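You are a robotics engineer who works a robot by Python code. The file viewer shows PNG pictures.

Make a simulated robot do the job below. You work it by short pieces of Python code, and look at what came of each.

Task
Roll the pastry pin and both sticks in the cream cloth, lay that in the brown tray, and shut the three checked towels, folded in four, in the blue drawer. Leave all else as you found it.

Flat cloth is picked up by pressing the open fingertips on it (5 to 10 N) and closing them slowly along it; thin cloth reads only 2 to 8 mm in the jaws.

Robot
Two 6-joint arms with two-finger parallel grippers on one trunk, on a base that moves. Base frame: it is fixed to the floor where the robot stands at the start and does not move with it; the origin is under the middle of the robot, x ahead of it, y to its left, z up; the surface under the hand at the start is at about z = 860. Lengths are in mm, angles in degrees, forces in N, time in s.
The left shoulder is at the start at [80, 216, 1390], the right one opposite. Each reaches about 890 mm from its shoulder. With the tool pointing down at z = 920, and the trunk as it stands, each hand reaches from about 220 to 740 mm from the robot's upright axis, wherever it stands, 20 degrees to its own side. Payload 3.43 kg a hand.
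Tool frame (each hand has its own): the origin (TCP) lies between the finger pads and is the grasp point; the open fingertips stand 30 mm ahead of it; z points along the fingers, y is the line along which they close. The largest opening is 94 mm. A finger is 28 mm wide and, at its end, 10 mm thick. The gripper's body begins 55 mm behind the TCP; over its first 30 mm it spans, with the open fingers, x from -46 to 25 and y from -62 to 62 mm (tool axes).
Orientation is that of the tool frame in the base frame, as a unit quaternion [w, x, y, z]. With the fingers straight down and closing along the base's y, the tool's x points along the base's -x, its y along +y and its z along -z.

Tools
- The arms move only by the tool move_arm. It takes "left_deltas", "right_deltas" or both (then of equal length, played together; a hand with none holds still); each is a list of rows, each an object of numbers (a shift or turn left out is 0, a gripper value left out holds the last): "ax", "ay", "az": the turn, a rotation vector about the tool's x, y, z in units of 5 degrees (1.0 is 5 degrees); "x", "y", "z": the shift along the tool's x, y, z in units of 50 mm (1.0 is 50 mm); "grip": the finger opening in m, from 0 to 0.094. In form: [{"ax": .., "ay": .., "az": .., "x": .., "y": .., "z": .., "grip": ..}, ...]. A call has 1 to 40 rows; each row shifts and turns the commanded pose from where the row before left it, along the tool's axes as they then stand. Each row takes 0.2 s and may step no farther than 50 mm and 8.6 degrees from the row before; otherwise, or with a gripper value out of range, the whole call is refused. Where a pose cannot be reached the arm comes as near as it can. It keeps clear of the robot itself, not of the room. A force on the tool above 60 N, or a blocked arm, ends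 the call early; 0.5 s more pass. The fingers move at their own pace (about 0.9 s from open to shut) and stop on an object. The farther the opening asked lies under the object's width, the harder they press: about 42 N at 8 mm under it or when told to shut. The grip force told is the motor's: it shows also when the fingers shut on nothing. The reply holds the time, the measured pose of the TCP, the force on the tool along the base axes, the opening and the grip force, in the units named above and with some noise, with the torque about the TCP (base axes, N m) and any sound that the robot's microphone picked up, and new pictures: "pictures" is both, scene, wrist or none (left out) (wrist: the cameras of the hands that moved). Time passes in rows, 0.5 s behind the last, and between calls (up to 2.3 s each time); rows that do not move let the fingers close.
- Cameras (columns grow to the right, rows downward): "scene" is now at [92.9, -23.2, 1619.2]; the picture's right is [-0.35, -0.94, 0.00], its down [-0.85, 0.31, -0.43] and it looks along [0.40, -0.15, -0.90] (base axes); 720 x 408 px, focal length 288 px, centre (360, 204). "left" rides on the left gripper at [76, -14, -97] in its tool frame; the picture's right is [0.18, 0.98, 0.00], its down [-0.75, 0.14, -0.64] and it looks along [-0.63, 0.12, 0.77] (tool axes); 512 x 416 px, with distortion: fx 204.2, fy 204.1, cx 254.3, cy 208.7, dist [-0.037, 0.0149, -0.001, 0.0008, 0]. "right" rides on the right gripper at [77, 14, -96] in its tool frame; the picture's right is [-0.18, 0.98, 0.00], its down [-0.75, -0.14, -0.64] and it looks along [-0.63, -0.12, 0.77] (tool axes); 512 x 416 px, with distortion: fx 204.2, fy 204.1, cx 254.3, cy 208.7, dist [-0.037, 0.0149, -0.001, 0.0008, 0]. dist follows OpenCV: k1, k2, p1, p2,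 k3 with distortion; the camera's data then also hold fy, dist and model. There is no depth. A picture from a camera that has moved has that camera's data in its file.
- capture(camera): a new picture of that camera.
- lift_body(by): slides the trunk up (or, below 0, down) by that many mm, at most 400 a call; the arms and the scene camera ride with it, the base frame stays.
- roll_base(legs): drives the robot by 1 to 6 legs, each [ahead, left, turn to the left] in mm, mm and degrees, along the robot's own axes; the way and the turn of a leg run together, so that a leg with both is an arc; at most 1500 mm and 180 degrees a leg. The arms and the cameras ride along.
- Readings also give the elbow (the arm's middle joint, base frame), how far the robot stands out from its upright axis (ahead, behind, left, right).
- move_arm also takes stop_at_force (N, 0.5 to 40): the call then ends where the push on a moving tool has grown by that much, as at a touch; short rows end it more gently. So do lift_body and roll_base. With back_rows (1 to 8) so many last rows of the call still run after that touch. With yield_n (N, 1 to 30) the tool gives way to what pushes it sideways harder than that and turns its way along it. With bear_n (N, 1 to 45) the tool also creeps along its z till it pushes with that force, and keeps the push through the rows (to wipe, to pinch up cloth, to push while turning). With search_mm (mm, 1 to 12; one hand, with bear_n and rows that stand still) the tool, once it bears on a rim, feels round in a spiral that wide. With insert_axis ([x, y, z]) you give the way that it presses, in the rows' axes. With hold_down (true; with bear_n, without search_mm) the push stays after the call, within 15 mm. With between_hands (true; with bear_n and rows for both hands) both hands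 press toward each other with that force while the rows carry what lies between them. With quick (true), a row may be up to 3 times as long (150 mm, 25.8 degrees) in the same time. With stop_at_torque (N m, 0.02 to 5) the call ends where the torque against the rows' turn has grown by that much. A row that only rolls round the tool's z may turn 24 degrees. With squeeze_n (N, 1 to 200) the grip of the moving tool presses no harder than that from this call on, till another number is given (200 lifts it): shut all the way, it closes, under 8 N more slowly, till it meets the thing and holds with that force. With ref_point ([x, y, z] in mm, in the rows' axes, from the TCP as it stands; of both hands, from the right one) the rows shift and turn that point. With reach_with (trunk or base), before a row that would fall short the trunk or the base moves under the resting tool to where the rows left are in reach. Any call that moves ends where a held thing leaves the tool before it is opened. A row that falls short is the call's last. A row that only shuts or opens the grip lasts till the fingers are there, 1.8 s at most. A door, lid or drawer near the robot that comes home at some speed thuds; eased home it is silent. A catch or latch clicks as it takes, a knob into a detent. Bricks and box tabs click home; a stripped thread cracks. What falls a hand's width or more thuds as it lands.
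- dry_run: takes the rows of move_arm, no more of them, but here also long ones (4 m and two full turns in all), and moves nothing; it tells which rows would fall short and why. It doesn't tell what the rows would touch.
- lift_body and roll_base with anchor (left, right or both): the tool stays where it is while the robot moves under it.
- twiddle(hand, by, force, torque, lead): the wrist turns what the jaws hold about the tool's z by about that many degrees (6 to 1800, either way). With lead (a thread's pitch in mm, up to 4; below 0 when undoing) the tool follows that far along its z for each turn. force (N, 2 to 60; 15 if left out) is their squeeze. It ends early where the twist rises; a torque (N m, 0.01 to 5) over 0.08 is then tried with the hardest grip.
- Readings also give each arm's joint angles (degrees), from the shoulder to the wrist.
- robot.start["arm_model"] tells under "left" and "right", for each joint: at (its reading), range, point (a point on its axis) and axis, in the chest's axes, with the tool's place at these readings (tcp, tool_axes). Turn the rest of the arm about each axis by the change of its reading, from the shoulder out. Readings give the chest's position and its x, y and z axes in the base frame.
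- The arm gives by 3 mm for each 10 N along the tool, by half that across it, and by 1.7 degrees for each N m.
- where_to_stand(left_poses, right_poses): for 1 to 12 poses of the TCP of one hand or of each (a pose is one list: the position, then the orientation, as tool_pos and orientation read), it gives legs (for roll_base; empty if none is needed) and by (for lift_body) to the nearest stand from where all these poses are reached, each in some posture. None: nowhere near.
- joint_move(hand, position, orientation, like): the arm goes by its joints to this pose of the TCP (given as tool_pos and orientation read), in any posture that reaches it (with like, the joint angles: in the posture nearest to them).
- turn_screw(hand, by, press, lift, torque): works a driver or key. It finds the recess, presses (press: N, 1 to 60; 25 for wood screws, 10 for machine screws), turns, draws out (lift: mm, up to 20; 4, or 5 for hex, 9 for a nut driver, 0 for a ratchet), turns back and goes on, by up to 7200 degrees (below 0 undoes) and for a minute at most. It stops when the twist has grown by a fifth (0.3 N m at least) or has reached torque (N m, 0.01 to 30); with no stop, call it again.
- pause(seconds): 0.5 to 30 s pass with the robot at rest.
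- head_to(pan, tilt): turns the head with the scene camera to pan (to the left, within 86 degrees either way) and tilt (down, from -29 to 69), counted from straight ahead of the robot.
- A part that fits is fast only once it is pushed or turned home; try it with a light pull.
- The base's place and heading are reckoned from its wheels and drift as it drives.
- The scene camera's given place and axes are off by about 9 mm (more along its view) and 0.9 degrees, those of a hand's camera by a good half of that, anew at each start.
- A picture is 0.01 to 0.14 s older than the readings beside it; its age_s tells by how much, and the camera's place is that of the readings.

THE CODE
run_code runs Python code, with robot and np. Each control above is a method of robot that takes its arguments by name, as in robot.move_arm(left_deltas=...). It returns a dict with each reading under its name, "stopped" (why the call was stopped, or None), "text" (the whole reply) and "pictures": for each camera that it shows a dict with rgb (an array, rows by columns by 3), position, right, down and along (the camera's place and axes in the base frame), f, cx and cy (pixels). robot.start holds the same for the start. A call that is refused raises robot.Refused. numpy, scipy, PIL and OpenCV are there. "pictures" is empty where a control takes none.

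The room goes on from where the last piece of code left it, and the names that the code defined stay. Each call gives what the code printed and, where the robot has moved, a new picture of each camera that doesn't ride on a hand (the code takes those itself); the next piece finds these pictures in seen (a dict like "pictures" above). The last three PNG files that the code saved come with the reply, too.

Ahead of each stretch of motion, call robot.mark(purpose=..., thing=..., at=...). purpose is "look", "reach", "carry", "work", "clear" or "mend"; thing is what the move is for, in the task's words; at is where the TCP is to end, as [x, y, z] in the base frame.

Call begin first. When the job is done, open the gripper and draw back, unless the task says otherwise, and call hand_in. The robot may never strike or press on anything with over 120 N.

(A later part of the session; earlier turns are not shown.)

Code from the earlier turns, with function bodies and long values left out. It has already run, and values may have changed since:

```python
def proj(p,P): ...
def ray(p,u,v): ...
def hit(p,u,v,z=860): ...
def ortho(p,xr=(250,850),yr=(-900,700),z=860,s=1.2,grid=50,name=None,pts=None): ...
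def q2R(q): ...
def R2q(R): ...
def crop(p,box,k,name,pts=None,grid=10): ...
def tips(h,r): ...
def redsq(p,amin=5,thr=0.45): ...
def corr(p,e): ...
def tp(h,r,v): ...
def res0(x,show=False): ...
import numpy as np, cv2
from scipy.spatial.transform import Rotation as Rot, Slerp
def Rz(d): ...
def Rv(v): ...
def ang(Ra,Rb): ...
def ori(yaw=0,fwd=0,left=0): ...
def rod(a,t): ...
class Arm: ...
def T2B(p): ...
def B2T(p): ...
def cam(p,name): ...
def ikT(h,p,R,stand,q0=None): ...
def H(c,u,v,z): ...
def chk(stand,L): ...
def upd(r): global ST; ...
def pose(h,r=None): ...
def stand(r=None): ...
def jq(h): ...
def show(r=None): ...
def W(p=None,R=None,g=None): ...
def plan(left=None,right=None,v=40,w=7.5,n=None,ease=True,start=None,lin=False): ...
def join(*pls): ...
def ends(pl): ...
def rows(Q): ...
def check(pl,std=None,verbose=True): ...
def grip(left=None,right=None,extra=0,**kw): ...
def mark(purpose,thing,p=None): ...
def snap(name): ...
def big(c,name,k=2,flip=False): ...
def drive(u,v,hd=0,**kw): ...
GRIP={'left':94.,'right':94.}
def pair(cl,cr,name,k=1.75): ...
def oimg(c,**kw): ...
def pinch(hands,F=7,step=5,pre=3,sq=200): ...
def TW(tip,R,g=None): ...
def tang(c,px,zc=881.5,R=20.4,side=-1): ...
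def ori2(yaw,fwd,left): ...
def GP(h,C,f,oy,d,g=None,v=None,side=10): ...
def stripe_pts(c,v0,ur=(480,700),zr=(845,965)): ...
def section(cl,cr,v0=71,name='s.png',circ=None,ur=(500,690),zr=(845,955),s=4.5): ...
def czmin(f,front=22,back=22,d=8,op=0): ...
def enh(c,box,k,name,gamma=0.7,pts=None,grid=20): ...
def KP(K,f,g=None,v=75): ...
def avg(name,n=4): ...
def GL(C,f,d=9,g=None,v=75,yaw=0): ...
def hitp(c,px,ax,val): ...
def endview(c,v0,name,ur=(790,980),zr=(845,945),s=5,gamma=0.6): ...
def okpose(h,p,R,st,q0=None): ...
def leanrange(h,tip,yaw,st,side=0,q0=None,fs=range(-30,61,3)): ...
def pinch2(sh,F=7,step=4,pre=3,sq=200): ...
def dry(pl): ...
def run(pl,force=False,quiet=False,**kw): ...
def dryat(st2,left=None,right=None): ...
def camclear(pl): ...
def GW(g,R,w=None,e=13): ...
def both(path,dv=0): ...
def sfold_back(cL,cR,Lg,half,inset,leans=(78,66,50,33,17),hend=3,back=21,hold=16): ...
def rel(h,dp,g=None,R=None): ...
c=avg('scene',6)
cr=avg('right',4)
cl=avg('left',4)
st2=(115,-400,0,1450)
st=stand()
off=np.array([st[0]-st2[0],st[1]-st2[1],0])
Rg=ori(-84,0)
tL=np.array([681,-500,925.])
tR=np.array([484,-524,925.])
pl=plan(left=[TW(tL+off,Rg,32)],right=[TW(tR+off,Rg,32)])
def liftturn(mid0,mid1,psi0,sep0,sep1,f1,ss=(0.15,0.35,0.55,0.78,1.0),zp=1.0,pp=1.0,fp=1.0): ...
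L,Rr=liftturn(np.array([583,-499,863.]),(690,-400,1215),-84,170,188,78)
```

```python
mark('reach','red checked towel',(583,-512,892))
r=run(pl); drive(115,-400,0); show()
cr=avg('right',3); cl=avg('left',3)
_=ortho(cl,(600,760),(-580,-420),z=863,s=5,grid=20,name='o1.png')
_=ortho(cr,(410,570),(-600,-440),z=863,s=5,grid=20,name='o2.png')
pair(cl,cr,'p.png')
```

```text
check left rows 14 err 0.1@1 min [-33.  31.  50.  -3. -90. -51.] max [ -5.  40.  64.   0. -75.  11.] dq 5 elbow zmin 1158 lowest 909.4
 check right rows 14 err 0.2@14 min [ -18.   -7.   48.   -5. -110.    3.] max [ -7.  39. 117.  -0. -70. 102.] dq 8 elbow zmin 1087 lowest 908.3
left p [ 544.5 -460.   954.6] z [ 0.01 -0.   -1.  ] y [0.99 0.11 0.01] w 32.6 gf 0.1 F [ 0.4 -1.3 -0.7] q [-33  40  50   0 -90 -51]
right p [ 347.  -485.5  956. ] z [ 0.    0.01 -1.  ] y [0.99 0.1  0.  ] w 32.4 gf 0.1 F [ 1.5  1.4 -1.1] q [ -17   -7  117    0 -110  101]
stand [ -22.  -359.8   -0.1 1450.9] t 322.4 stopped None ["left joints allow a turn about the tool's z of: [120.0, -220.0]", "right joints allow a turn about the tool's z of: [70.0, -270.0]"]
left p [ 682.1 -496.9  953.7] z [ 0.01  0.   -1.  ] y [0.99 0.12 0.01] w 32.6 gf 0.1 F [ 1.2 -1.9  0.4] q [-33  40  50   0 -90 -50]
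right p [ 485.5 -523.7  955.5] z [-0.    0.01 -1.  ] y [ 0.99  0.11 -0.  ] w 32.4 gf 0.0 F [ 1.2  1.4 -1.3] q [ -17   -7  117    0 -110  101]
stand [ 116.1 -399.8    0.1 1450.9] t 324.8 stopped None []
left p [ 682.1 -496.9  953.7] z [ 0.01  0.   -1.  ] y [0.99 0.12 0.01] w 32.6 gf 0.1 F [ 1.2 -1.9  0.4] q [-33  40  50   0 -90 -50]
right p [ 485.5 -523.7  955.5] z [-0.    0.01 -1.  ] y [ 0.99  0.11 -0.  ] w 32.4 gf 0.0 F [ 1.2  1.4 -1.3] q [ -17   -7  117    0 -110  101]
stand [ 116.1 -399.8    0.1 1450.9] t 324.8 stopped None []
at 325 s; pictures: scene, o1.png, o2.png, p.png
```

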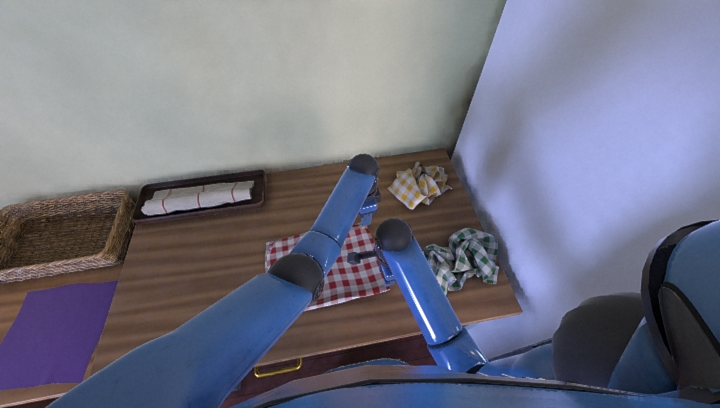

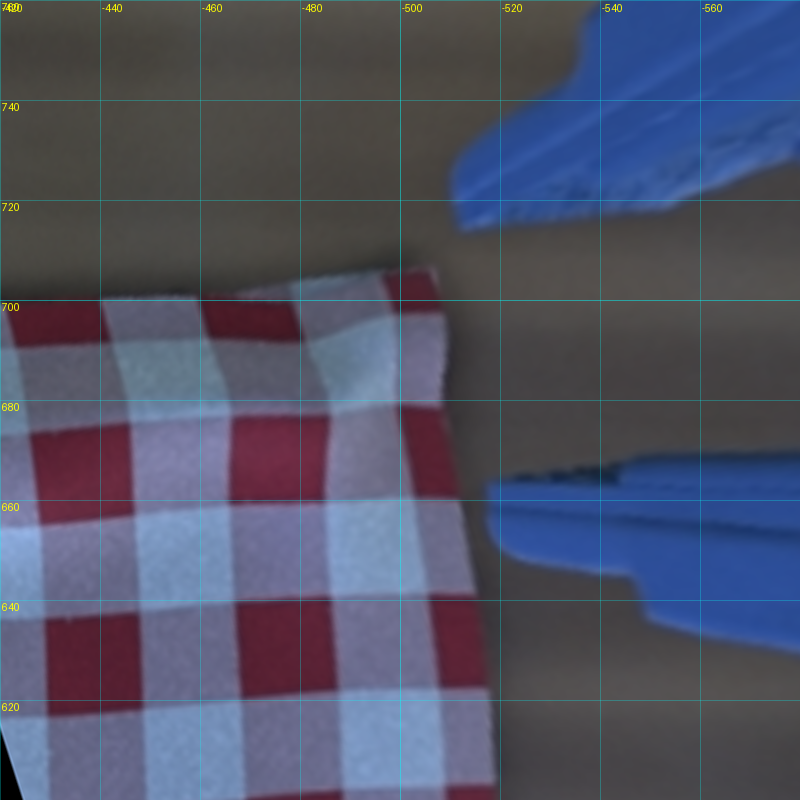

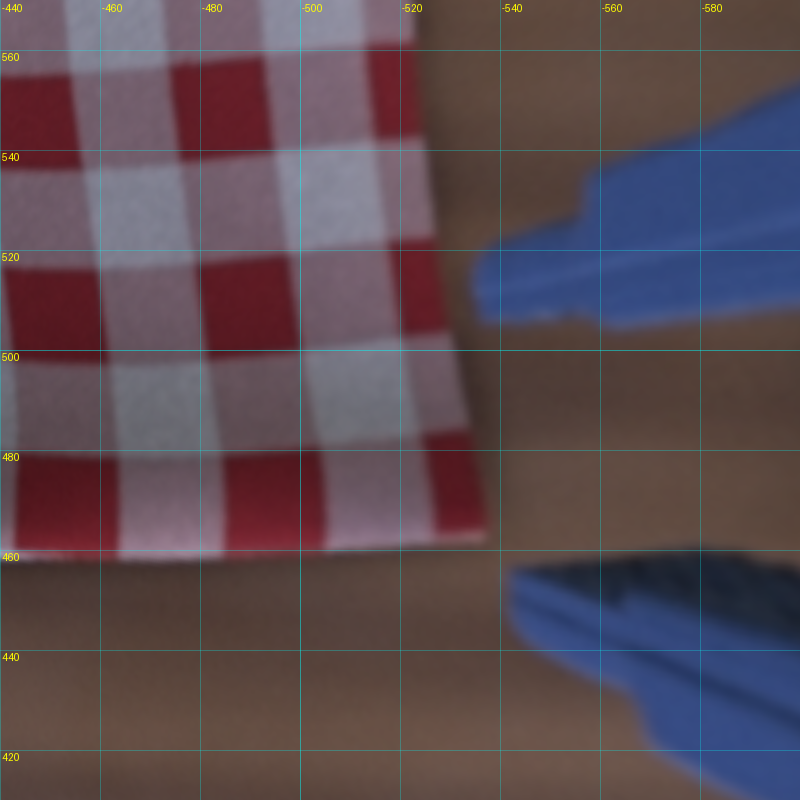

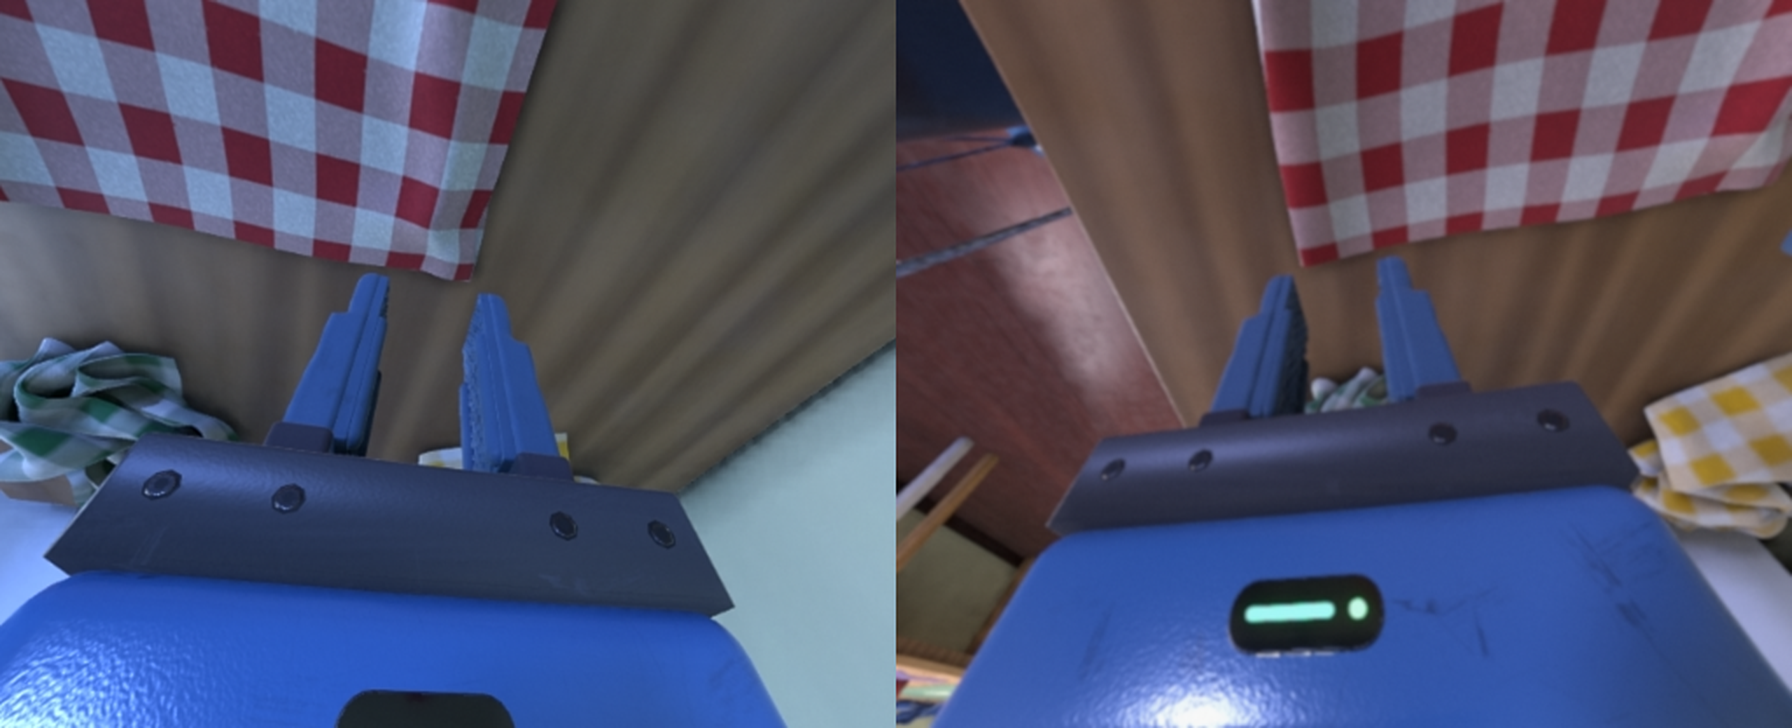

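```python
Rg=ori(-84,0)
pl=plan(left=[TW((682,-499,864.5),Rg,32)],right=[TW((482,-523,864.5),Rg,32)],v=20)
r=run(pl,quiet=True); show()
e=np.array([np.cos(np.radians(6)),np.sin(np.radians(6)),0])
r=pinch2({'left':-15*e,'right':15*e})
cr=avg('right',3); cl=avg('left',3); pair(cl,cr,'p.png')
```

```text
left p [ 681.  -499.1  895.1] z [ 0.01  0.   -1.  ] y [0.99 0.11 0.01] w 32.6 gf 0.0 F [-0.2 -1.9  2.6] q [-33  46  29   0 -74 -51]
right p [ 481.1 -522.6  894.8] z [-0. -0. -1.] y [ 0.99  0.1  -0.  ] w 32.4 gf 0.0 F [1.  0.4 0.1] q [-18  -9 108   0 -99 102]
stand [ 114.3 -399.2    0.1 1450.9] t 326.3 stopped None ["left joints allow a turn about the tool's z of: [120.0, -220.0]", "right joints allow a turn about the tool's z of: [70.0, -270.0]"]
left p [ 667.4 -501.1  892.4] z [ 0.01 -0.   -1.  ] y [0.99 0.11 0.01] w 2.6 gf 8.7 F [ 1.9 -0.2  6.5] q [-34  42  35   0 -76 -50]
right p [ 494.9 -520.8  892.4] z [ 0.01 -0.   -1.  ] y [0.99 0.1  0.01] w 0.0 gf 32.8 F [-1.6  0.8  7.4] q [-17  -7 105   0 -98 101]
stand [ 112.7 -399.2    0.1 1450.9] t 328.6 stopped None ["left joints allow a turn about the tool's z of: [120.0, -220.0]", "right joints allow a turn about the tool's z of: [70.0, -270.0]"]
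at 329 s; pictures: scene, p.png
```

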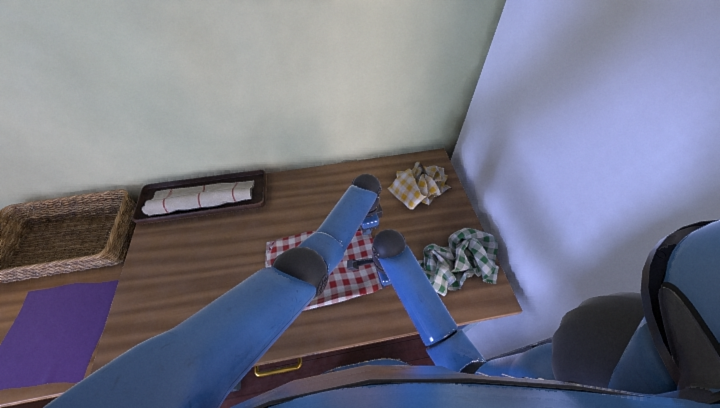

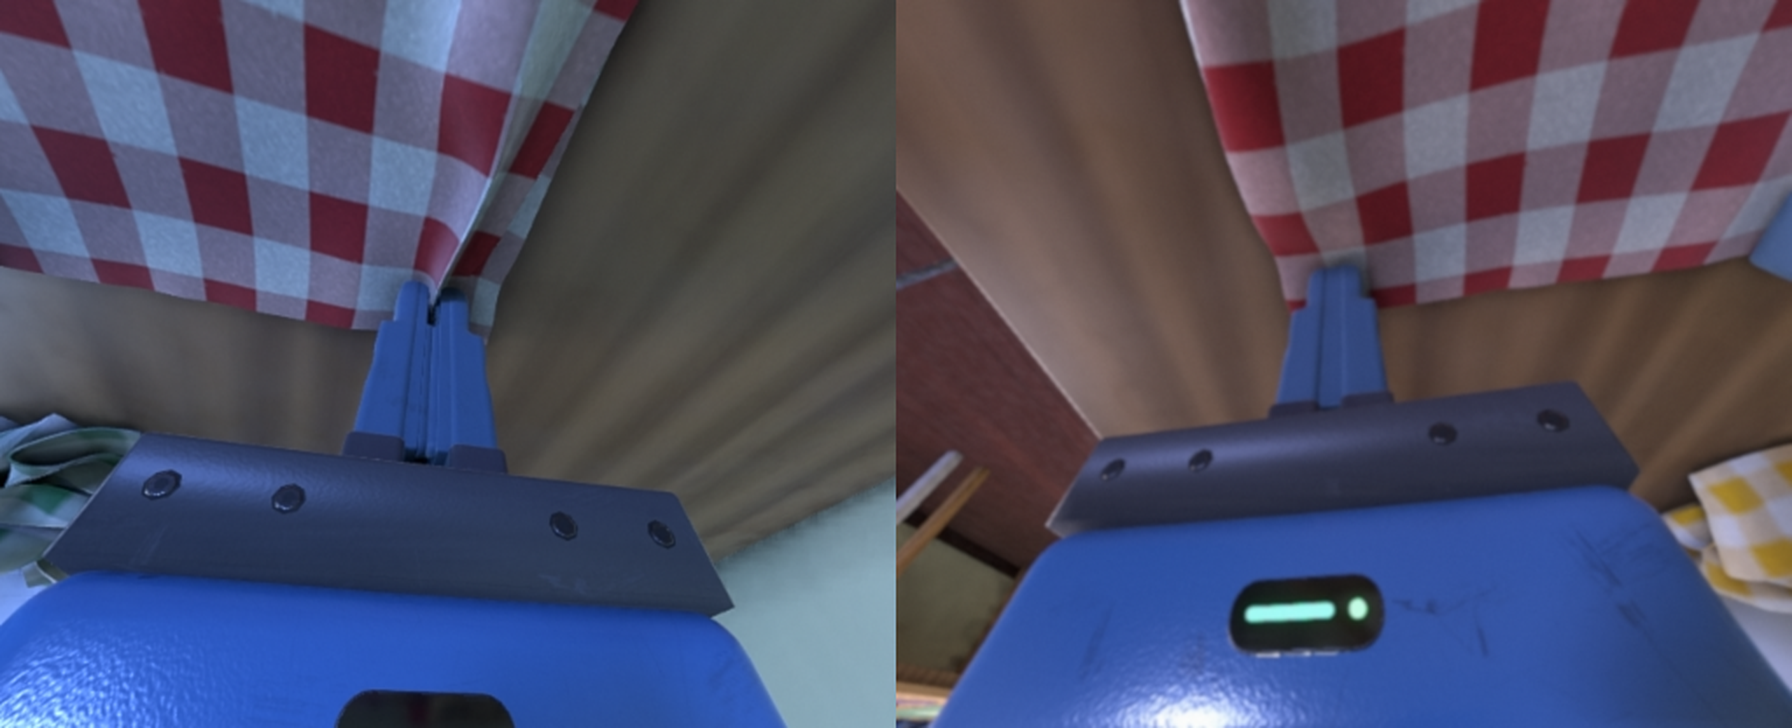

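```python
r=upd(robot.capture(camera='right')); show()
cr=avg('right',3); cl=avg('left',3)
_=ortho(cl,(600,760),(-560,-400),z=863,s=5,grid=20,name='o1.png')
_=ortho(cr,(410,570),(-580,-420),z=863,s=5,grid=20,name='o2.png')
```

```text
Traceback (most recent call last):
  File "code130", line 1, in <module>
    r=upd(robot.capture(camera='right')); show()
                                          ~~~~^^
KeyError: 'left_tool_pos'
at 329 s; pictures: none, as the robot has not moved
```

```python
print(r.keys()); print(r['text'][:300])
cr=avg('right',3); cl=avg('left',3)
_=ortho(cl,(600,760),(-560,-400),z=863,s=5,grid=20,name='o1.png')
_=ortho(cr,(410,570),(-580,-420),z=863,s=5,grid=20,name='o2.png')
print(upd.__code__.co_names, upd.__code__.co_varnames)
```

```text
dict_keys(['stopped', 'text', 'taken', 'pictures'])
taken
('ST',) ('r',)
at 329 s; pictures: o1.png, o2.png
```

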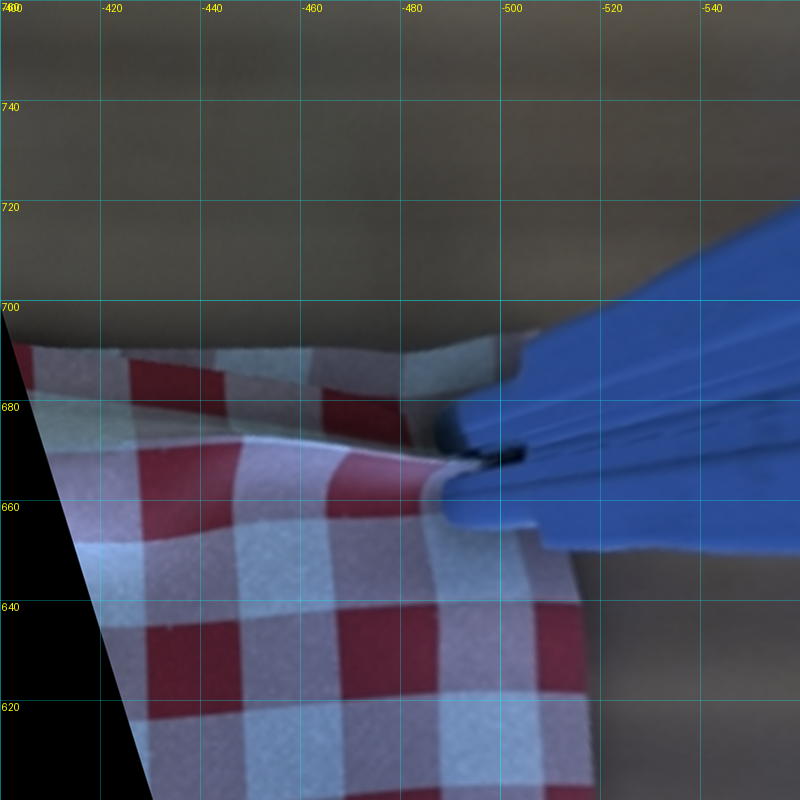

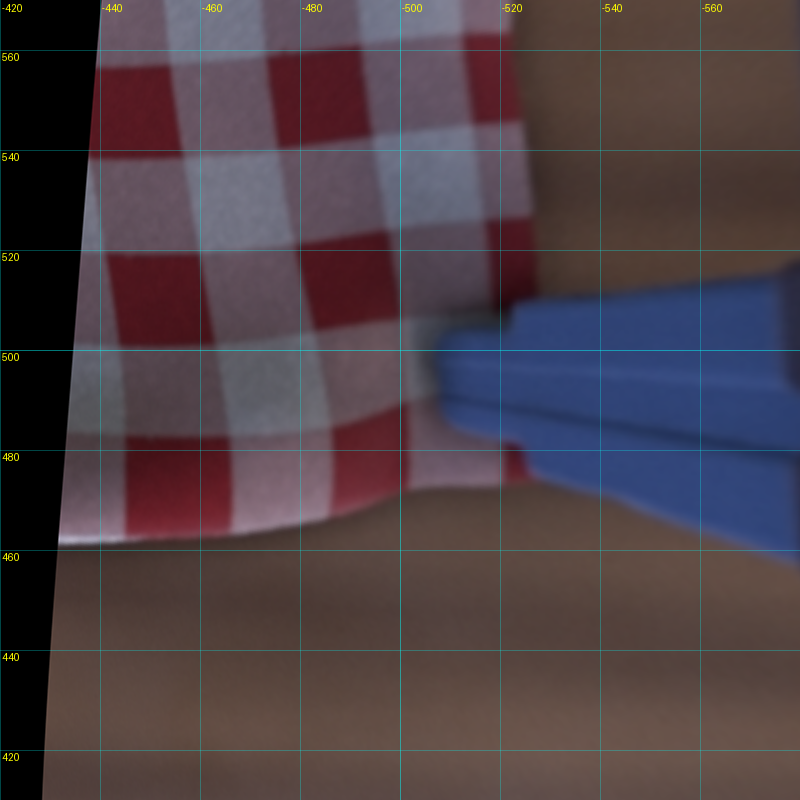

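```python
r=upd(robot.pause(seconds=0.5)); show()
enh(cl,(170,80,380,230),6,'e1.png',gamma=0.6)
```

```text
left p [ 667.4 -501.   892.4] z [ 0.01 -0.   -1.  ] y [0.99 0.11 0.01] w 2.6 gf 9.4 F [ 1.9 -0.3  6.6] q [-34  42  35   0 -76 -50]
right p [ 494.9 -520.8  892.4] z [ 0.01 -0.   -1.  ] y [0.99 0.1  0.01] w 0.0 gf 32.7 F [-1.5  0.7  7.2] q [-17  -7 105   0 -98 101]
stand [ 112.8 -399.1    0.1 1450.9] t 329.1 stopped None []
at 329 s; pictures: scene, e1.png
```

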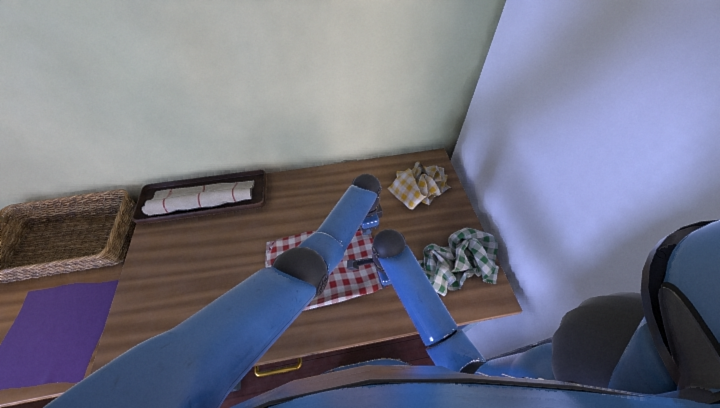

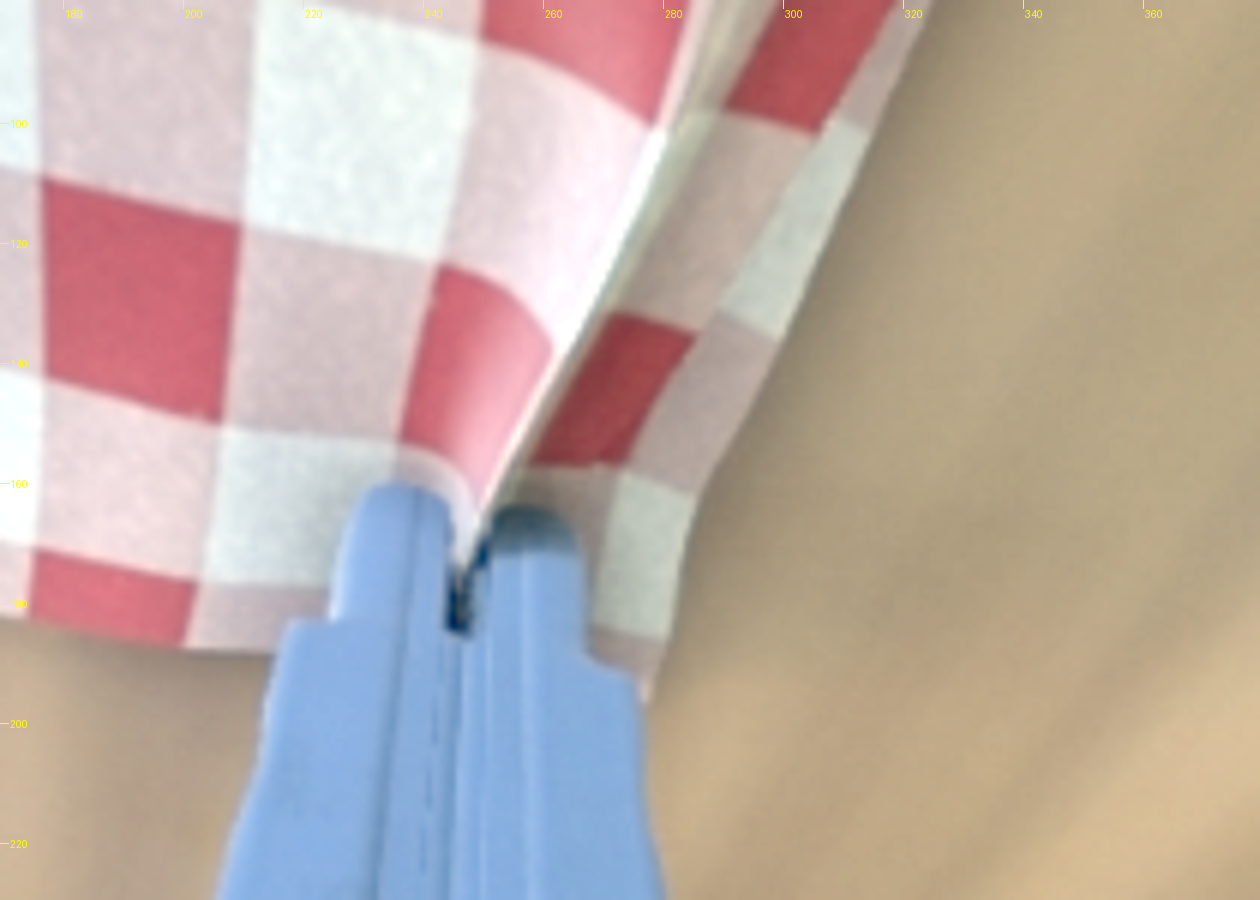

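```python
mark('mend','red checked towel',(503,-521,892))
Rg=ori(-84,0)
pL,RL=pose('left')[:2]
pl=plan(right=[TW((496,-521,869),Rg,0),TW((499,-521,869),Rg,34),TW((500,-521,864),Rg,34)],n=7)
rw=rows(pl['right'])
r=upd(robot.move_arm(right_deltas=rw,left_deltas=[{'grip':0.0}]*len(rw))); GRIP['right']=34; show()
cr=avg('right',3)
_=ortho(cr,(410,570),(-580,-420),z=863,s=5,grid=20,name='o2.png')
```

```text
left p [ 667.5 -501.   892.4] z [ 0.01 -0.   -1.  ] y [0.99 0.11 0.01] w 2.6 gf 8.9 F [ 1.3 -0.5  6.9] q [-34  42  35   0 -76 -50]
right p [ 500.5 -521.4  892.7] z [ 0.  0. -1.] y [0.99 0.1  0.  ] w 34.1 gf 0.1 F [-0.7  2.4  2.7] q [-17  -6 104   0 -99 101]
stand [ 113.2 -399.     0.1 1451. ] t 331.1 stopped None ["left joints allow a turn about the tool's z of: [120.0, -220.0]", "right joints allow a turn about the tool's z of: [70.0, -270.0]"]
at 331 s; pictures: scene, o2.png
```

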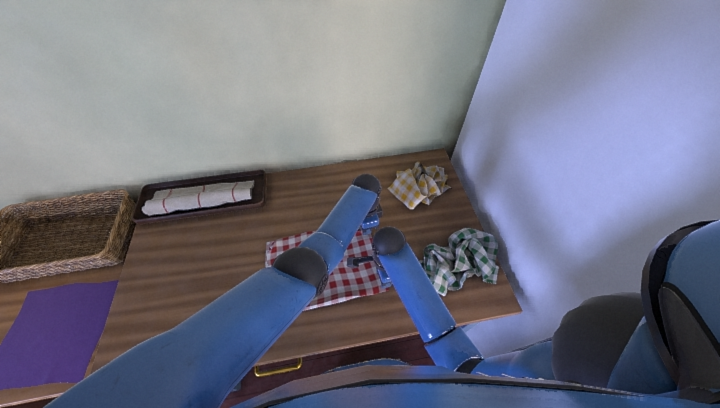

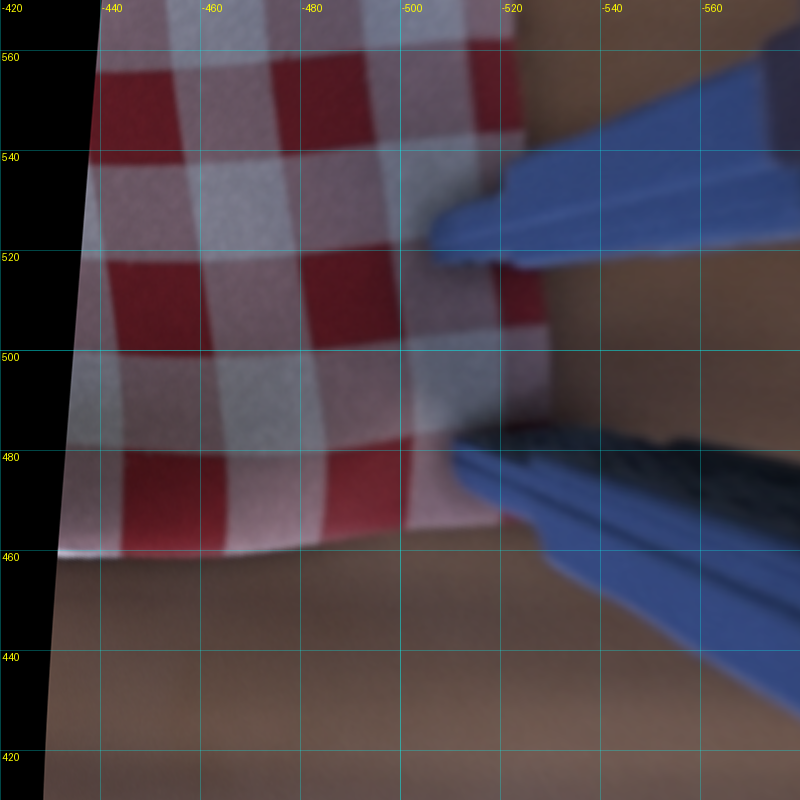

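```python
r=pinch2({'right':(0,0,0)},F=8)
cr=avg('right',3); cl=avg('left',3); pair(cl,cr,'p.png')
_=ortho(cr,(410,570),(-580,-420),z=863,s=5,grid=20,name='o2.png')
```

```text
left p [ 666.8 -501.1  892.4] z [ 0. -0. -1.] y [0.99 0.11 0.  ] w 2.6 gf 9.3 F [ 0.8 -0.9  6.7] q [-34  42  35   0 -76 -50]
right p [ 501.5 -520.7  892.5] z [ 0. -0. -1.] y [0.99 0.11 0.  ] w 4.3 gf 6.7 F [0.6 3.1 9. ] q [-17  -6 104   0 -98 101]
stand [ 112.7 -399.     0.1 1451. ] t 338.8 stopped None ["right joints allow a turn about the tool's z of: [70.0, -270.0]"]
at 339 s; pictures: scene, p.png, o2.png
```

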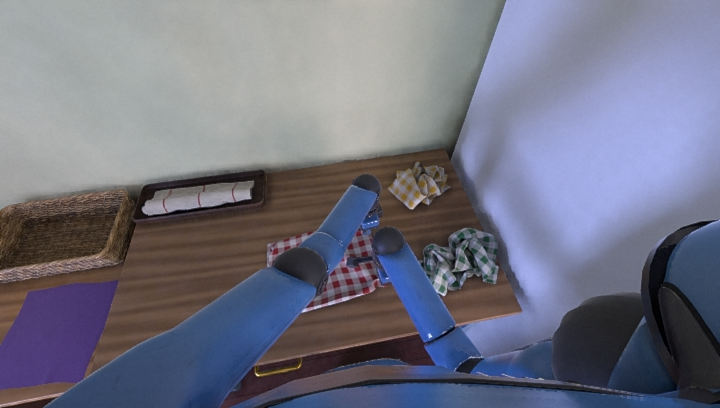

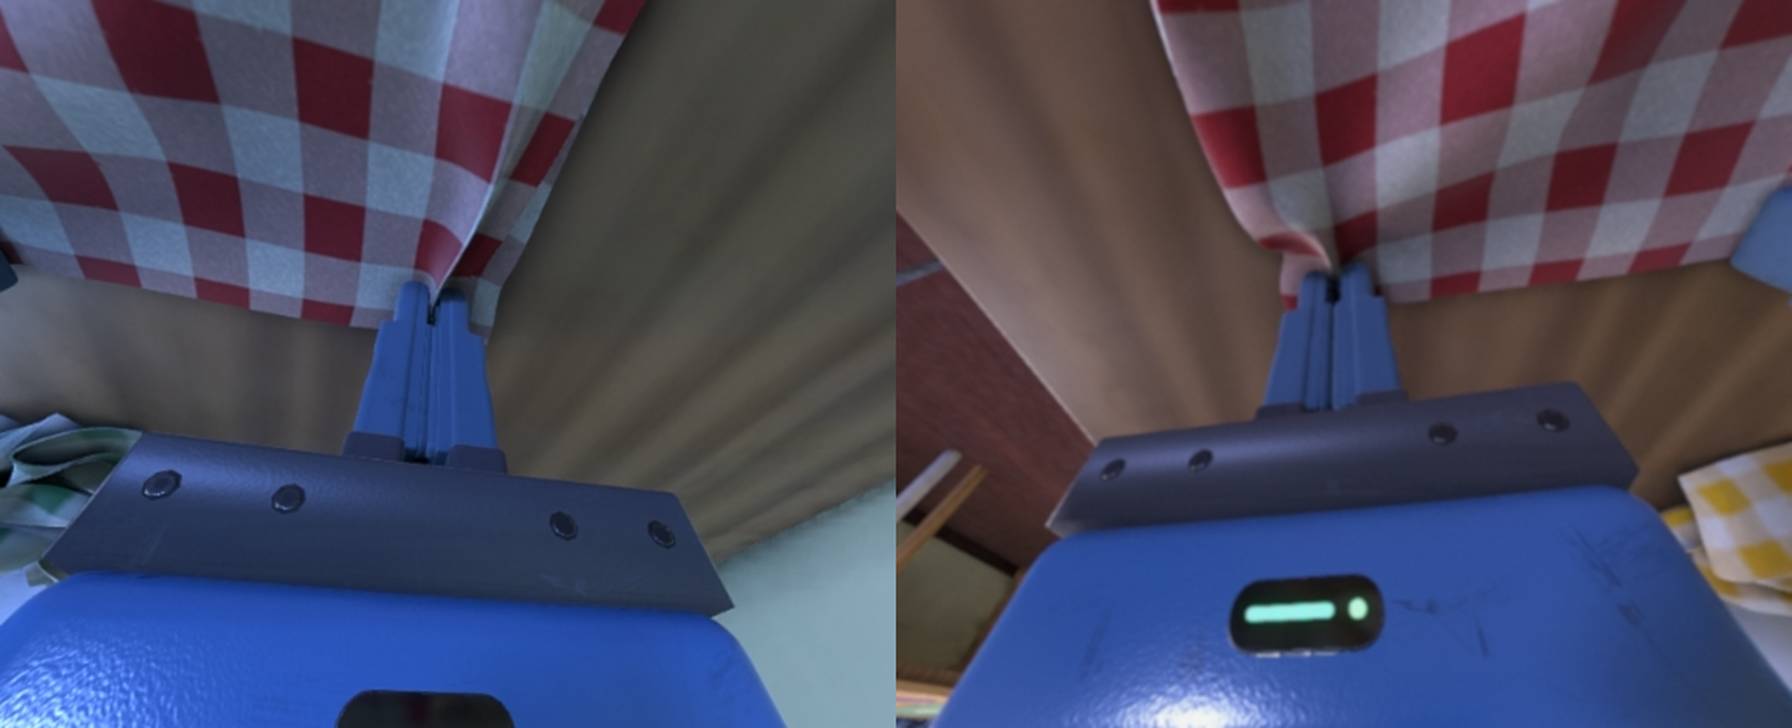

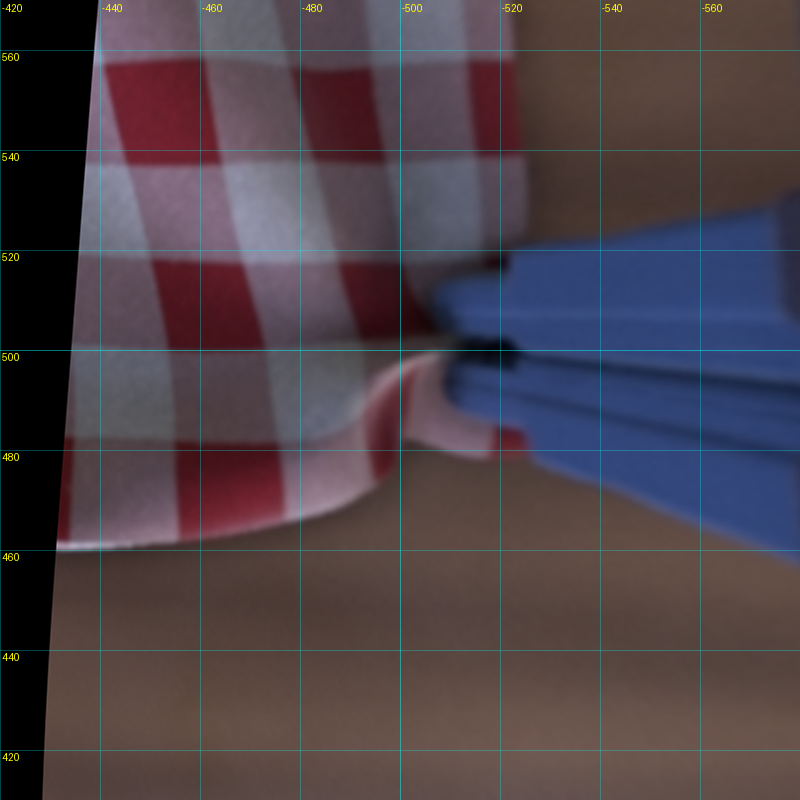

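```python
mark('work','red checked towel',(690,-400,1215))
pL=pose('left')[0]; pR=pose('right')[0]
mid0=(pL+pR)/2+np.array([-1.4,13,-29.4]); sep0=np.linalg.norm(pL-pR); print(mid0,sep0)
L,Rr=liftturn(mid0,(690,-400,1215),-83,sep0,sep0+16,78,ss=(0.08,0.2,0.35,0.55,0.78,1.0))
pl=plan(left=L[:2],right=Rr[:2],v=20)
r=run(pl,quiet=True); show()
cr=avg('right',3); cl=avg('left',3); pair(cl,cr,'p.png')
c=avg('scene',4); enh(c,(250,170,430,320),6,'e1.png')
```

```text
[ 582.74603651 -497.90909224  863.05      ] 166.47492303647414
left p [ 686.9 -457.6  962.3] z [ 0.06 -0.26 -0.96] y [ 0.96  0.27 -0.01] w 2.6 gf 9.2 F [-3.7 -5.6  0.3] q [-25  29  69  12 -88 -49]
right p [ 522.2 -506.7  962.2] z [ 0.08 -0.26 -0.96] y [0.96 0.27 0.  ] w 1.9 gf 42.0 F [ 6.1  1.8 -4.1] q [ -27    0  109  -16 -112   96]
stand [ 114.4 -399.1    0.1 1450.9] t 340.5 stopped None ["left joints allow a turn about the tool's z of: [120.0, -220.0]", "right joints allow a turn about the tool's z of: [70.0, -260.0]"]
at 341 s; pictures: scene, p.png, e1.png
```

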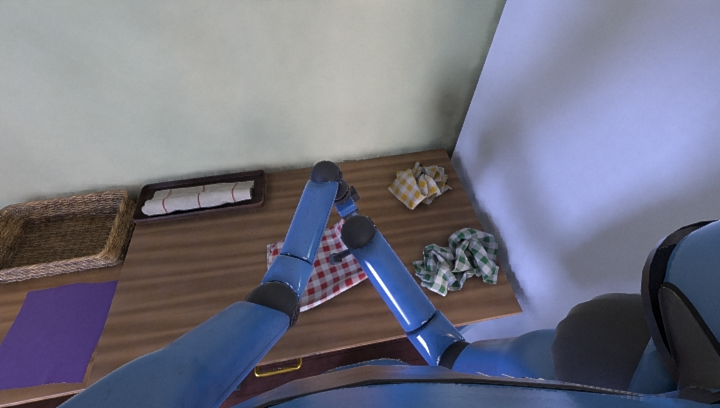

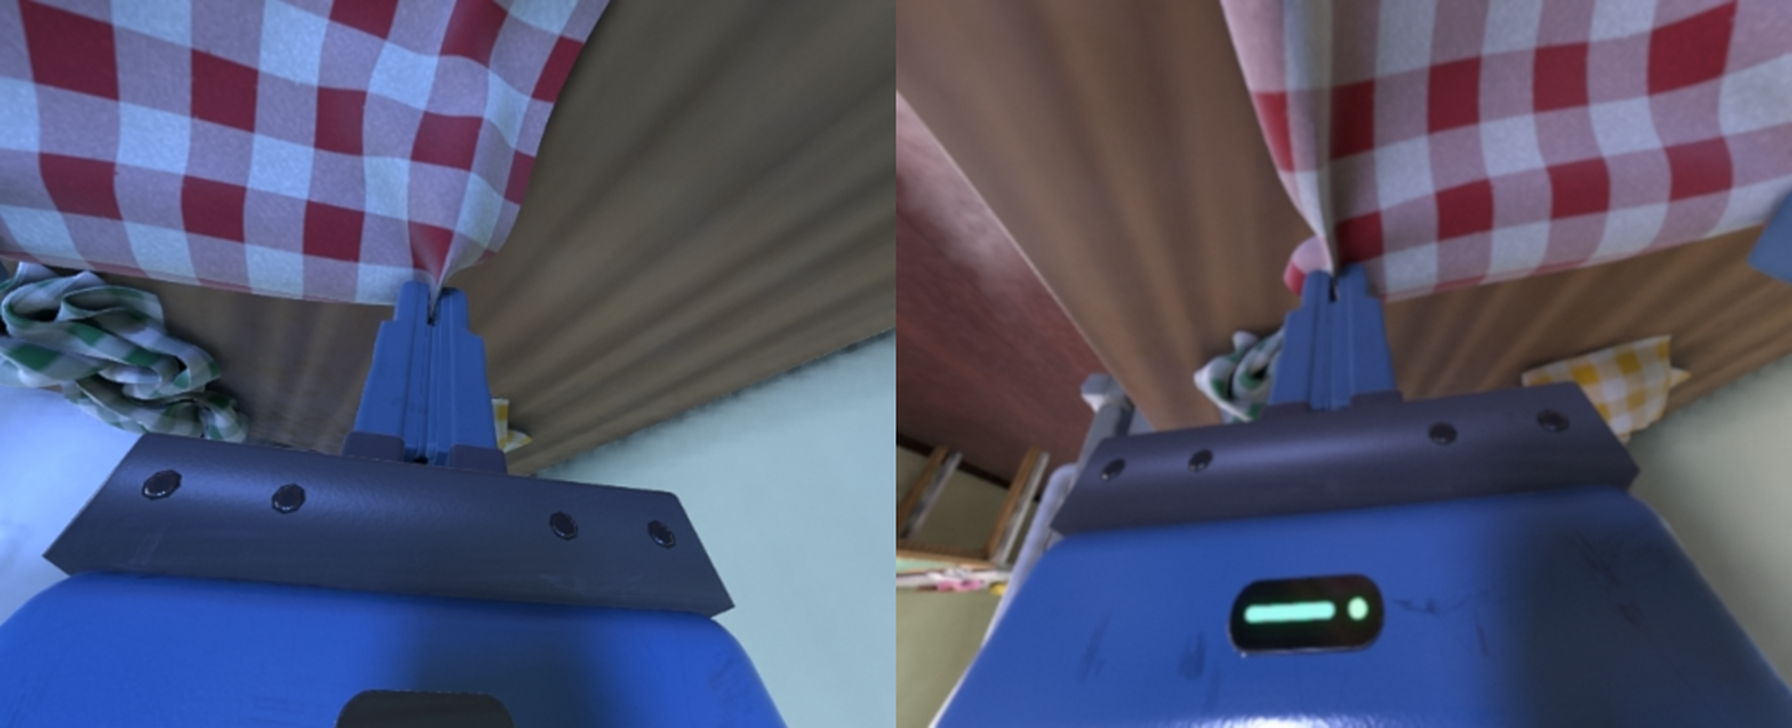

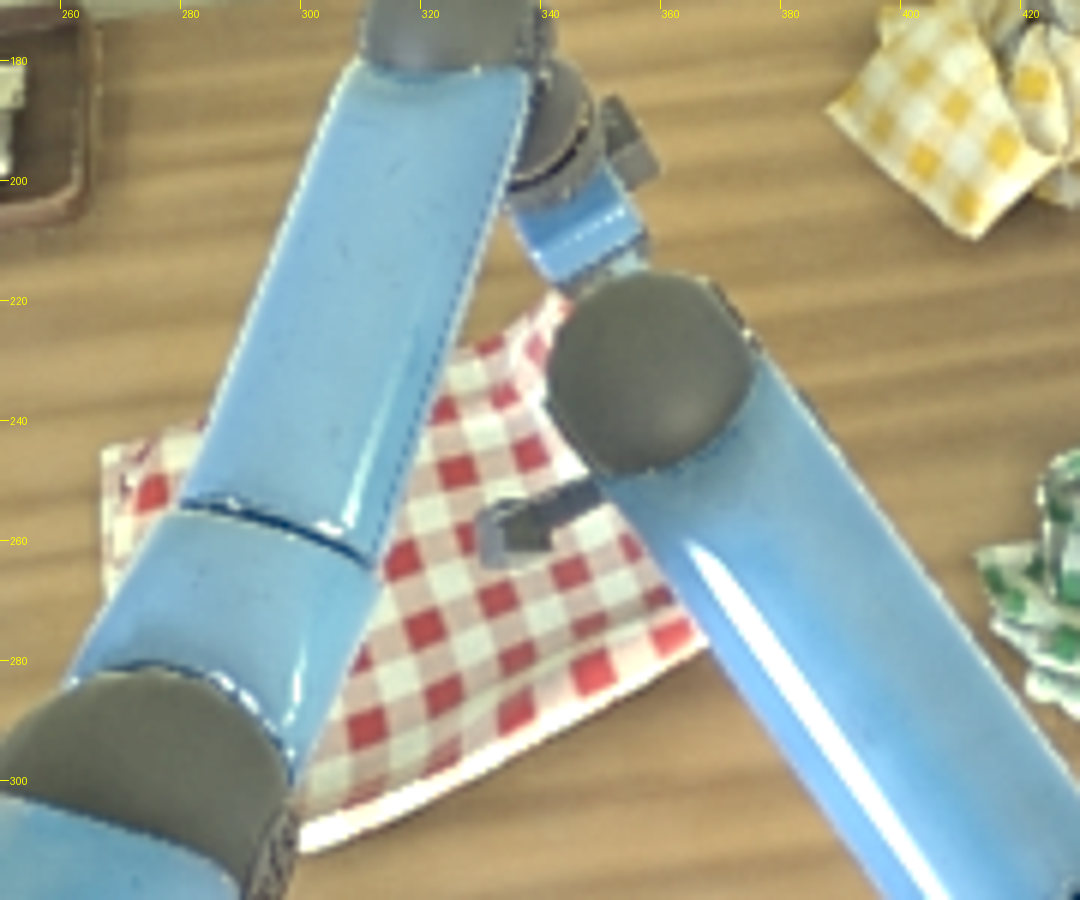

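```python
P=np.array([[695,-500,861],[695,-470,861],[695,-440,861],[660,-503,861],[620,-508,862],[580,-512,880.]])
for nm,cc in (('L',cl),('R',cr),('S',c)): print(nm,proj(cc,P).round(0).tolist())
enh(cl,(0,60,360,230),4,'e1.png',gamma=0.6,pts=P)
enh(cr,(200,60,512,230),4,'e2.png',gamma=0.6,pts=P)
enh(c,(300,190,400,270),10,'e3.png',pts=P)
```

```text
L [[243.0, 150.0], [256.0, 127.0], [272.0, 97.0], [209.0, 138.0], [166.0, 125.0], [110.0, 122.0]]
R [[426.0, 113.0], [454.0, 79.0], [496.0, 31.0], [391.0, 113.0], [350.0, 115.0], [313.0, 127.0]]
S [[364.0, 225.0], [355.0, 226.0], [346.0, 228.0], [367.0, 234.0], [371.0, 244.0], [375.0, 253.0]]
Traceback (most recent call last):
  File "code136", line 3, in <module>
    enh(cl,(0,60,360,230),4,'e1.png',gamma=0.6,pts=P)
    ~~~^^^^^^^^^^^^^^^^^^^^^^^^^^^^^^^^^^^^^^^^^^^^^^
  File "code31", line 6, in enh
    return crop(d,box,k,name,pts=pts,grid=grid)
  File "code3", line 17, in crop
    for u,v in pts:
        ^^^
ValueError: too many values to unpack (expected 2)
at 341 s; pictures: none, as the robot has not moved
```

```python
enh(cl,(0,60,360,230),4,'e1.png',gamma=0.6,pts=proj(cl,P))
enh(cr,(200,20,512,230),4,'e2.png',gamma=0.6,pts=proj(cr,P))
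enh(c,(300,190,400,270),10,'e3.png',pts=proj(c,P))
```

```text
at 341 s; pictures: e1.png, e2.png, e3.png
```

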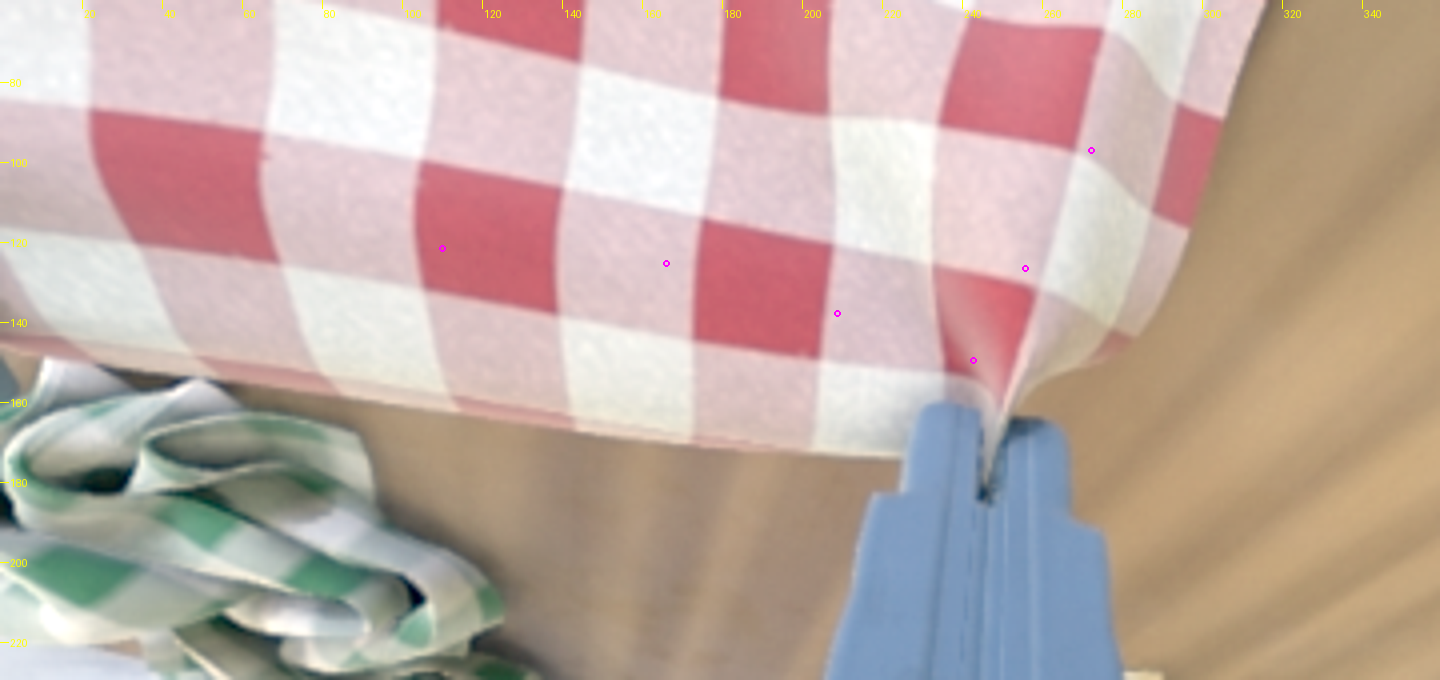

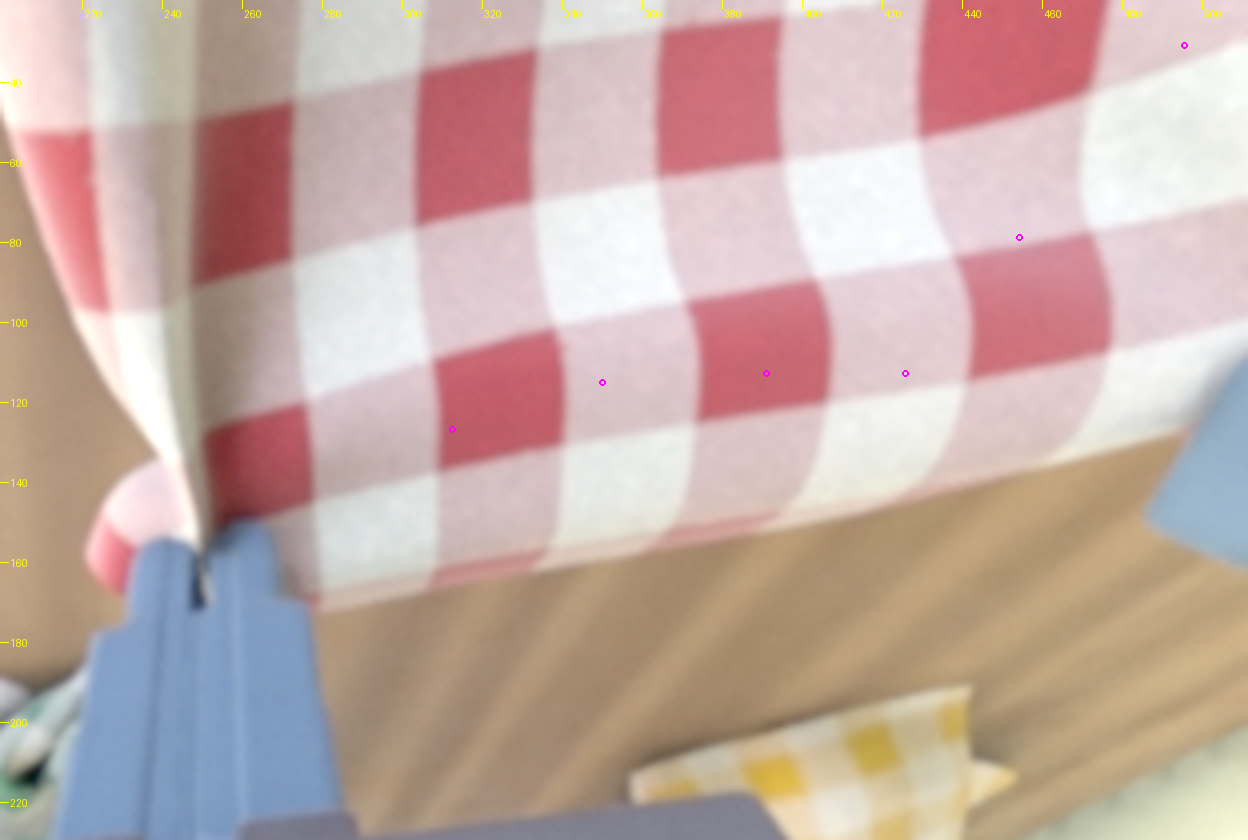

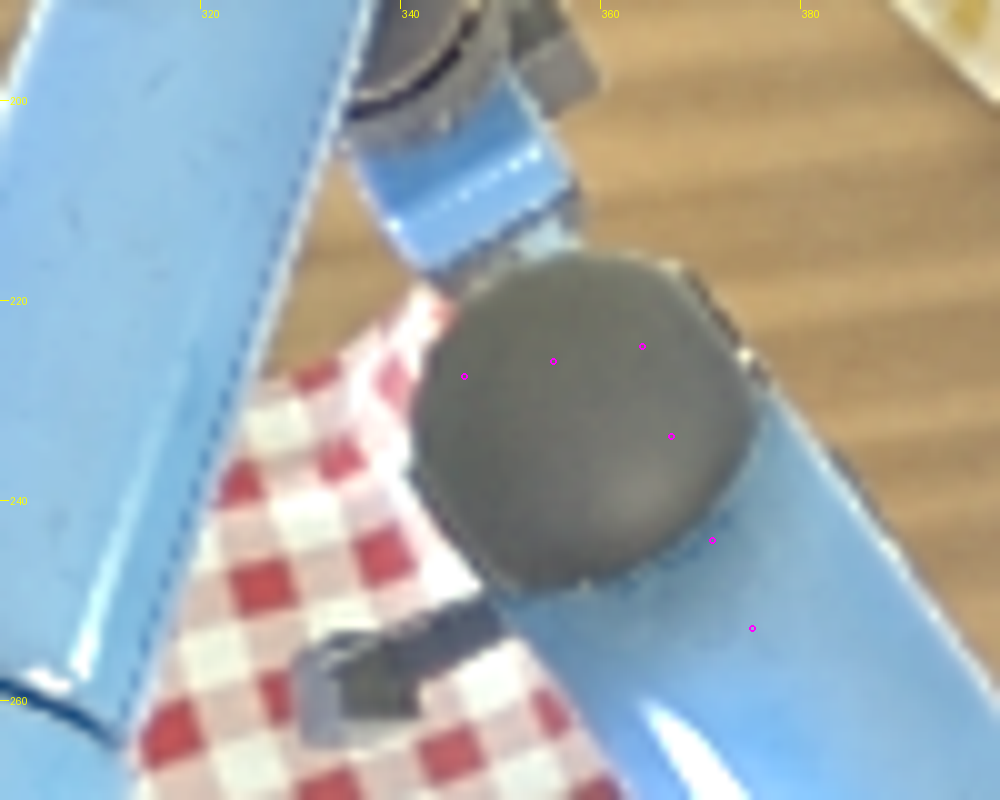

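```python
L,Rr=liftturn(mid0,(690,-400,1215),-83,166,166,78,ss=(0.35,0.5,0.65,0.82,1.0))
pl=plan(left=L[:2],right=Rr[:2],v=22)
r=run(pl,quiet=True); show()
cr=avg('right',3); cl=avg('left',3); pair(cl,cr,'p.png')
c=avg('scene',4); enh(c,(230,150,410,320),6,'e1.png')
```

```text
left p [ 690.7 -385.2 1070.3] z [ 0.45 -0.45 -0.77] y [0.72 0.7  0.01] w 2.6 gf 8.9 F [ 1.7  0.1 -1.3] q [-15  14 105  19 -84 -27]
right p [ 570.9 -501.2 1068.3] z [ 0.43 -0.45 -0.78] y [ 0.72  0.7  -0.01] w 1.9 gf 41.8 F [ 0.8  2.1 -4.2] q [ -36    4  117  -41 -110   63]
stand [ 115.  -399.6    0.2 1450.9] t 342.7 stopped None ["left joints allow a turn about the tool's z of: [140.0, -200.0]", "right joints allow a turn about the tool's z of: [110.0, -230.0]"]
at 343 s; pictures: scene, p.png, e1.png
```

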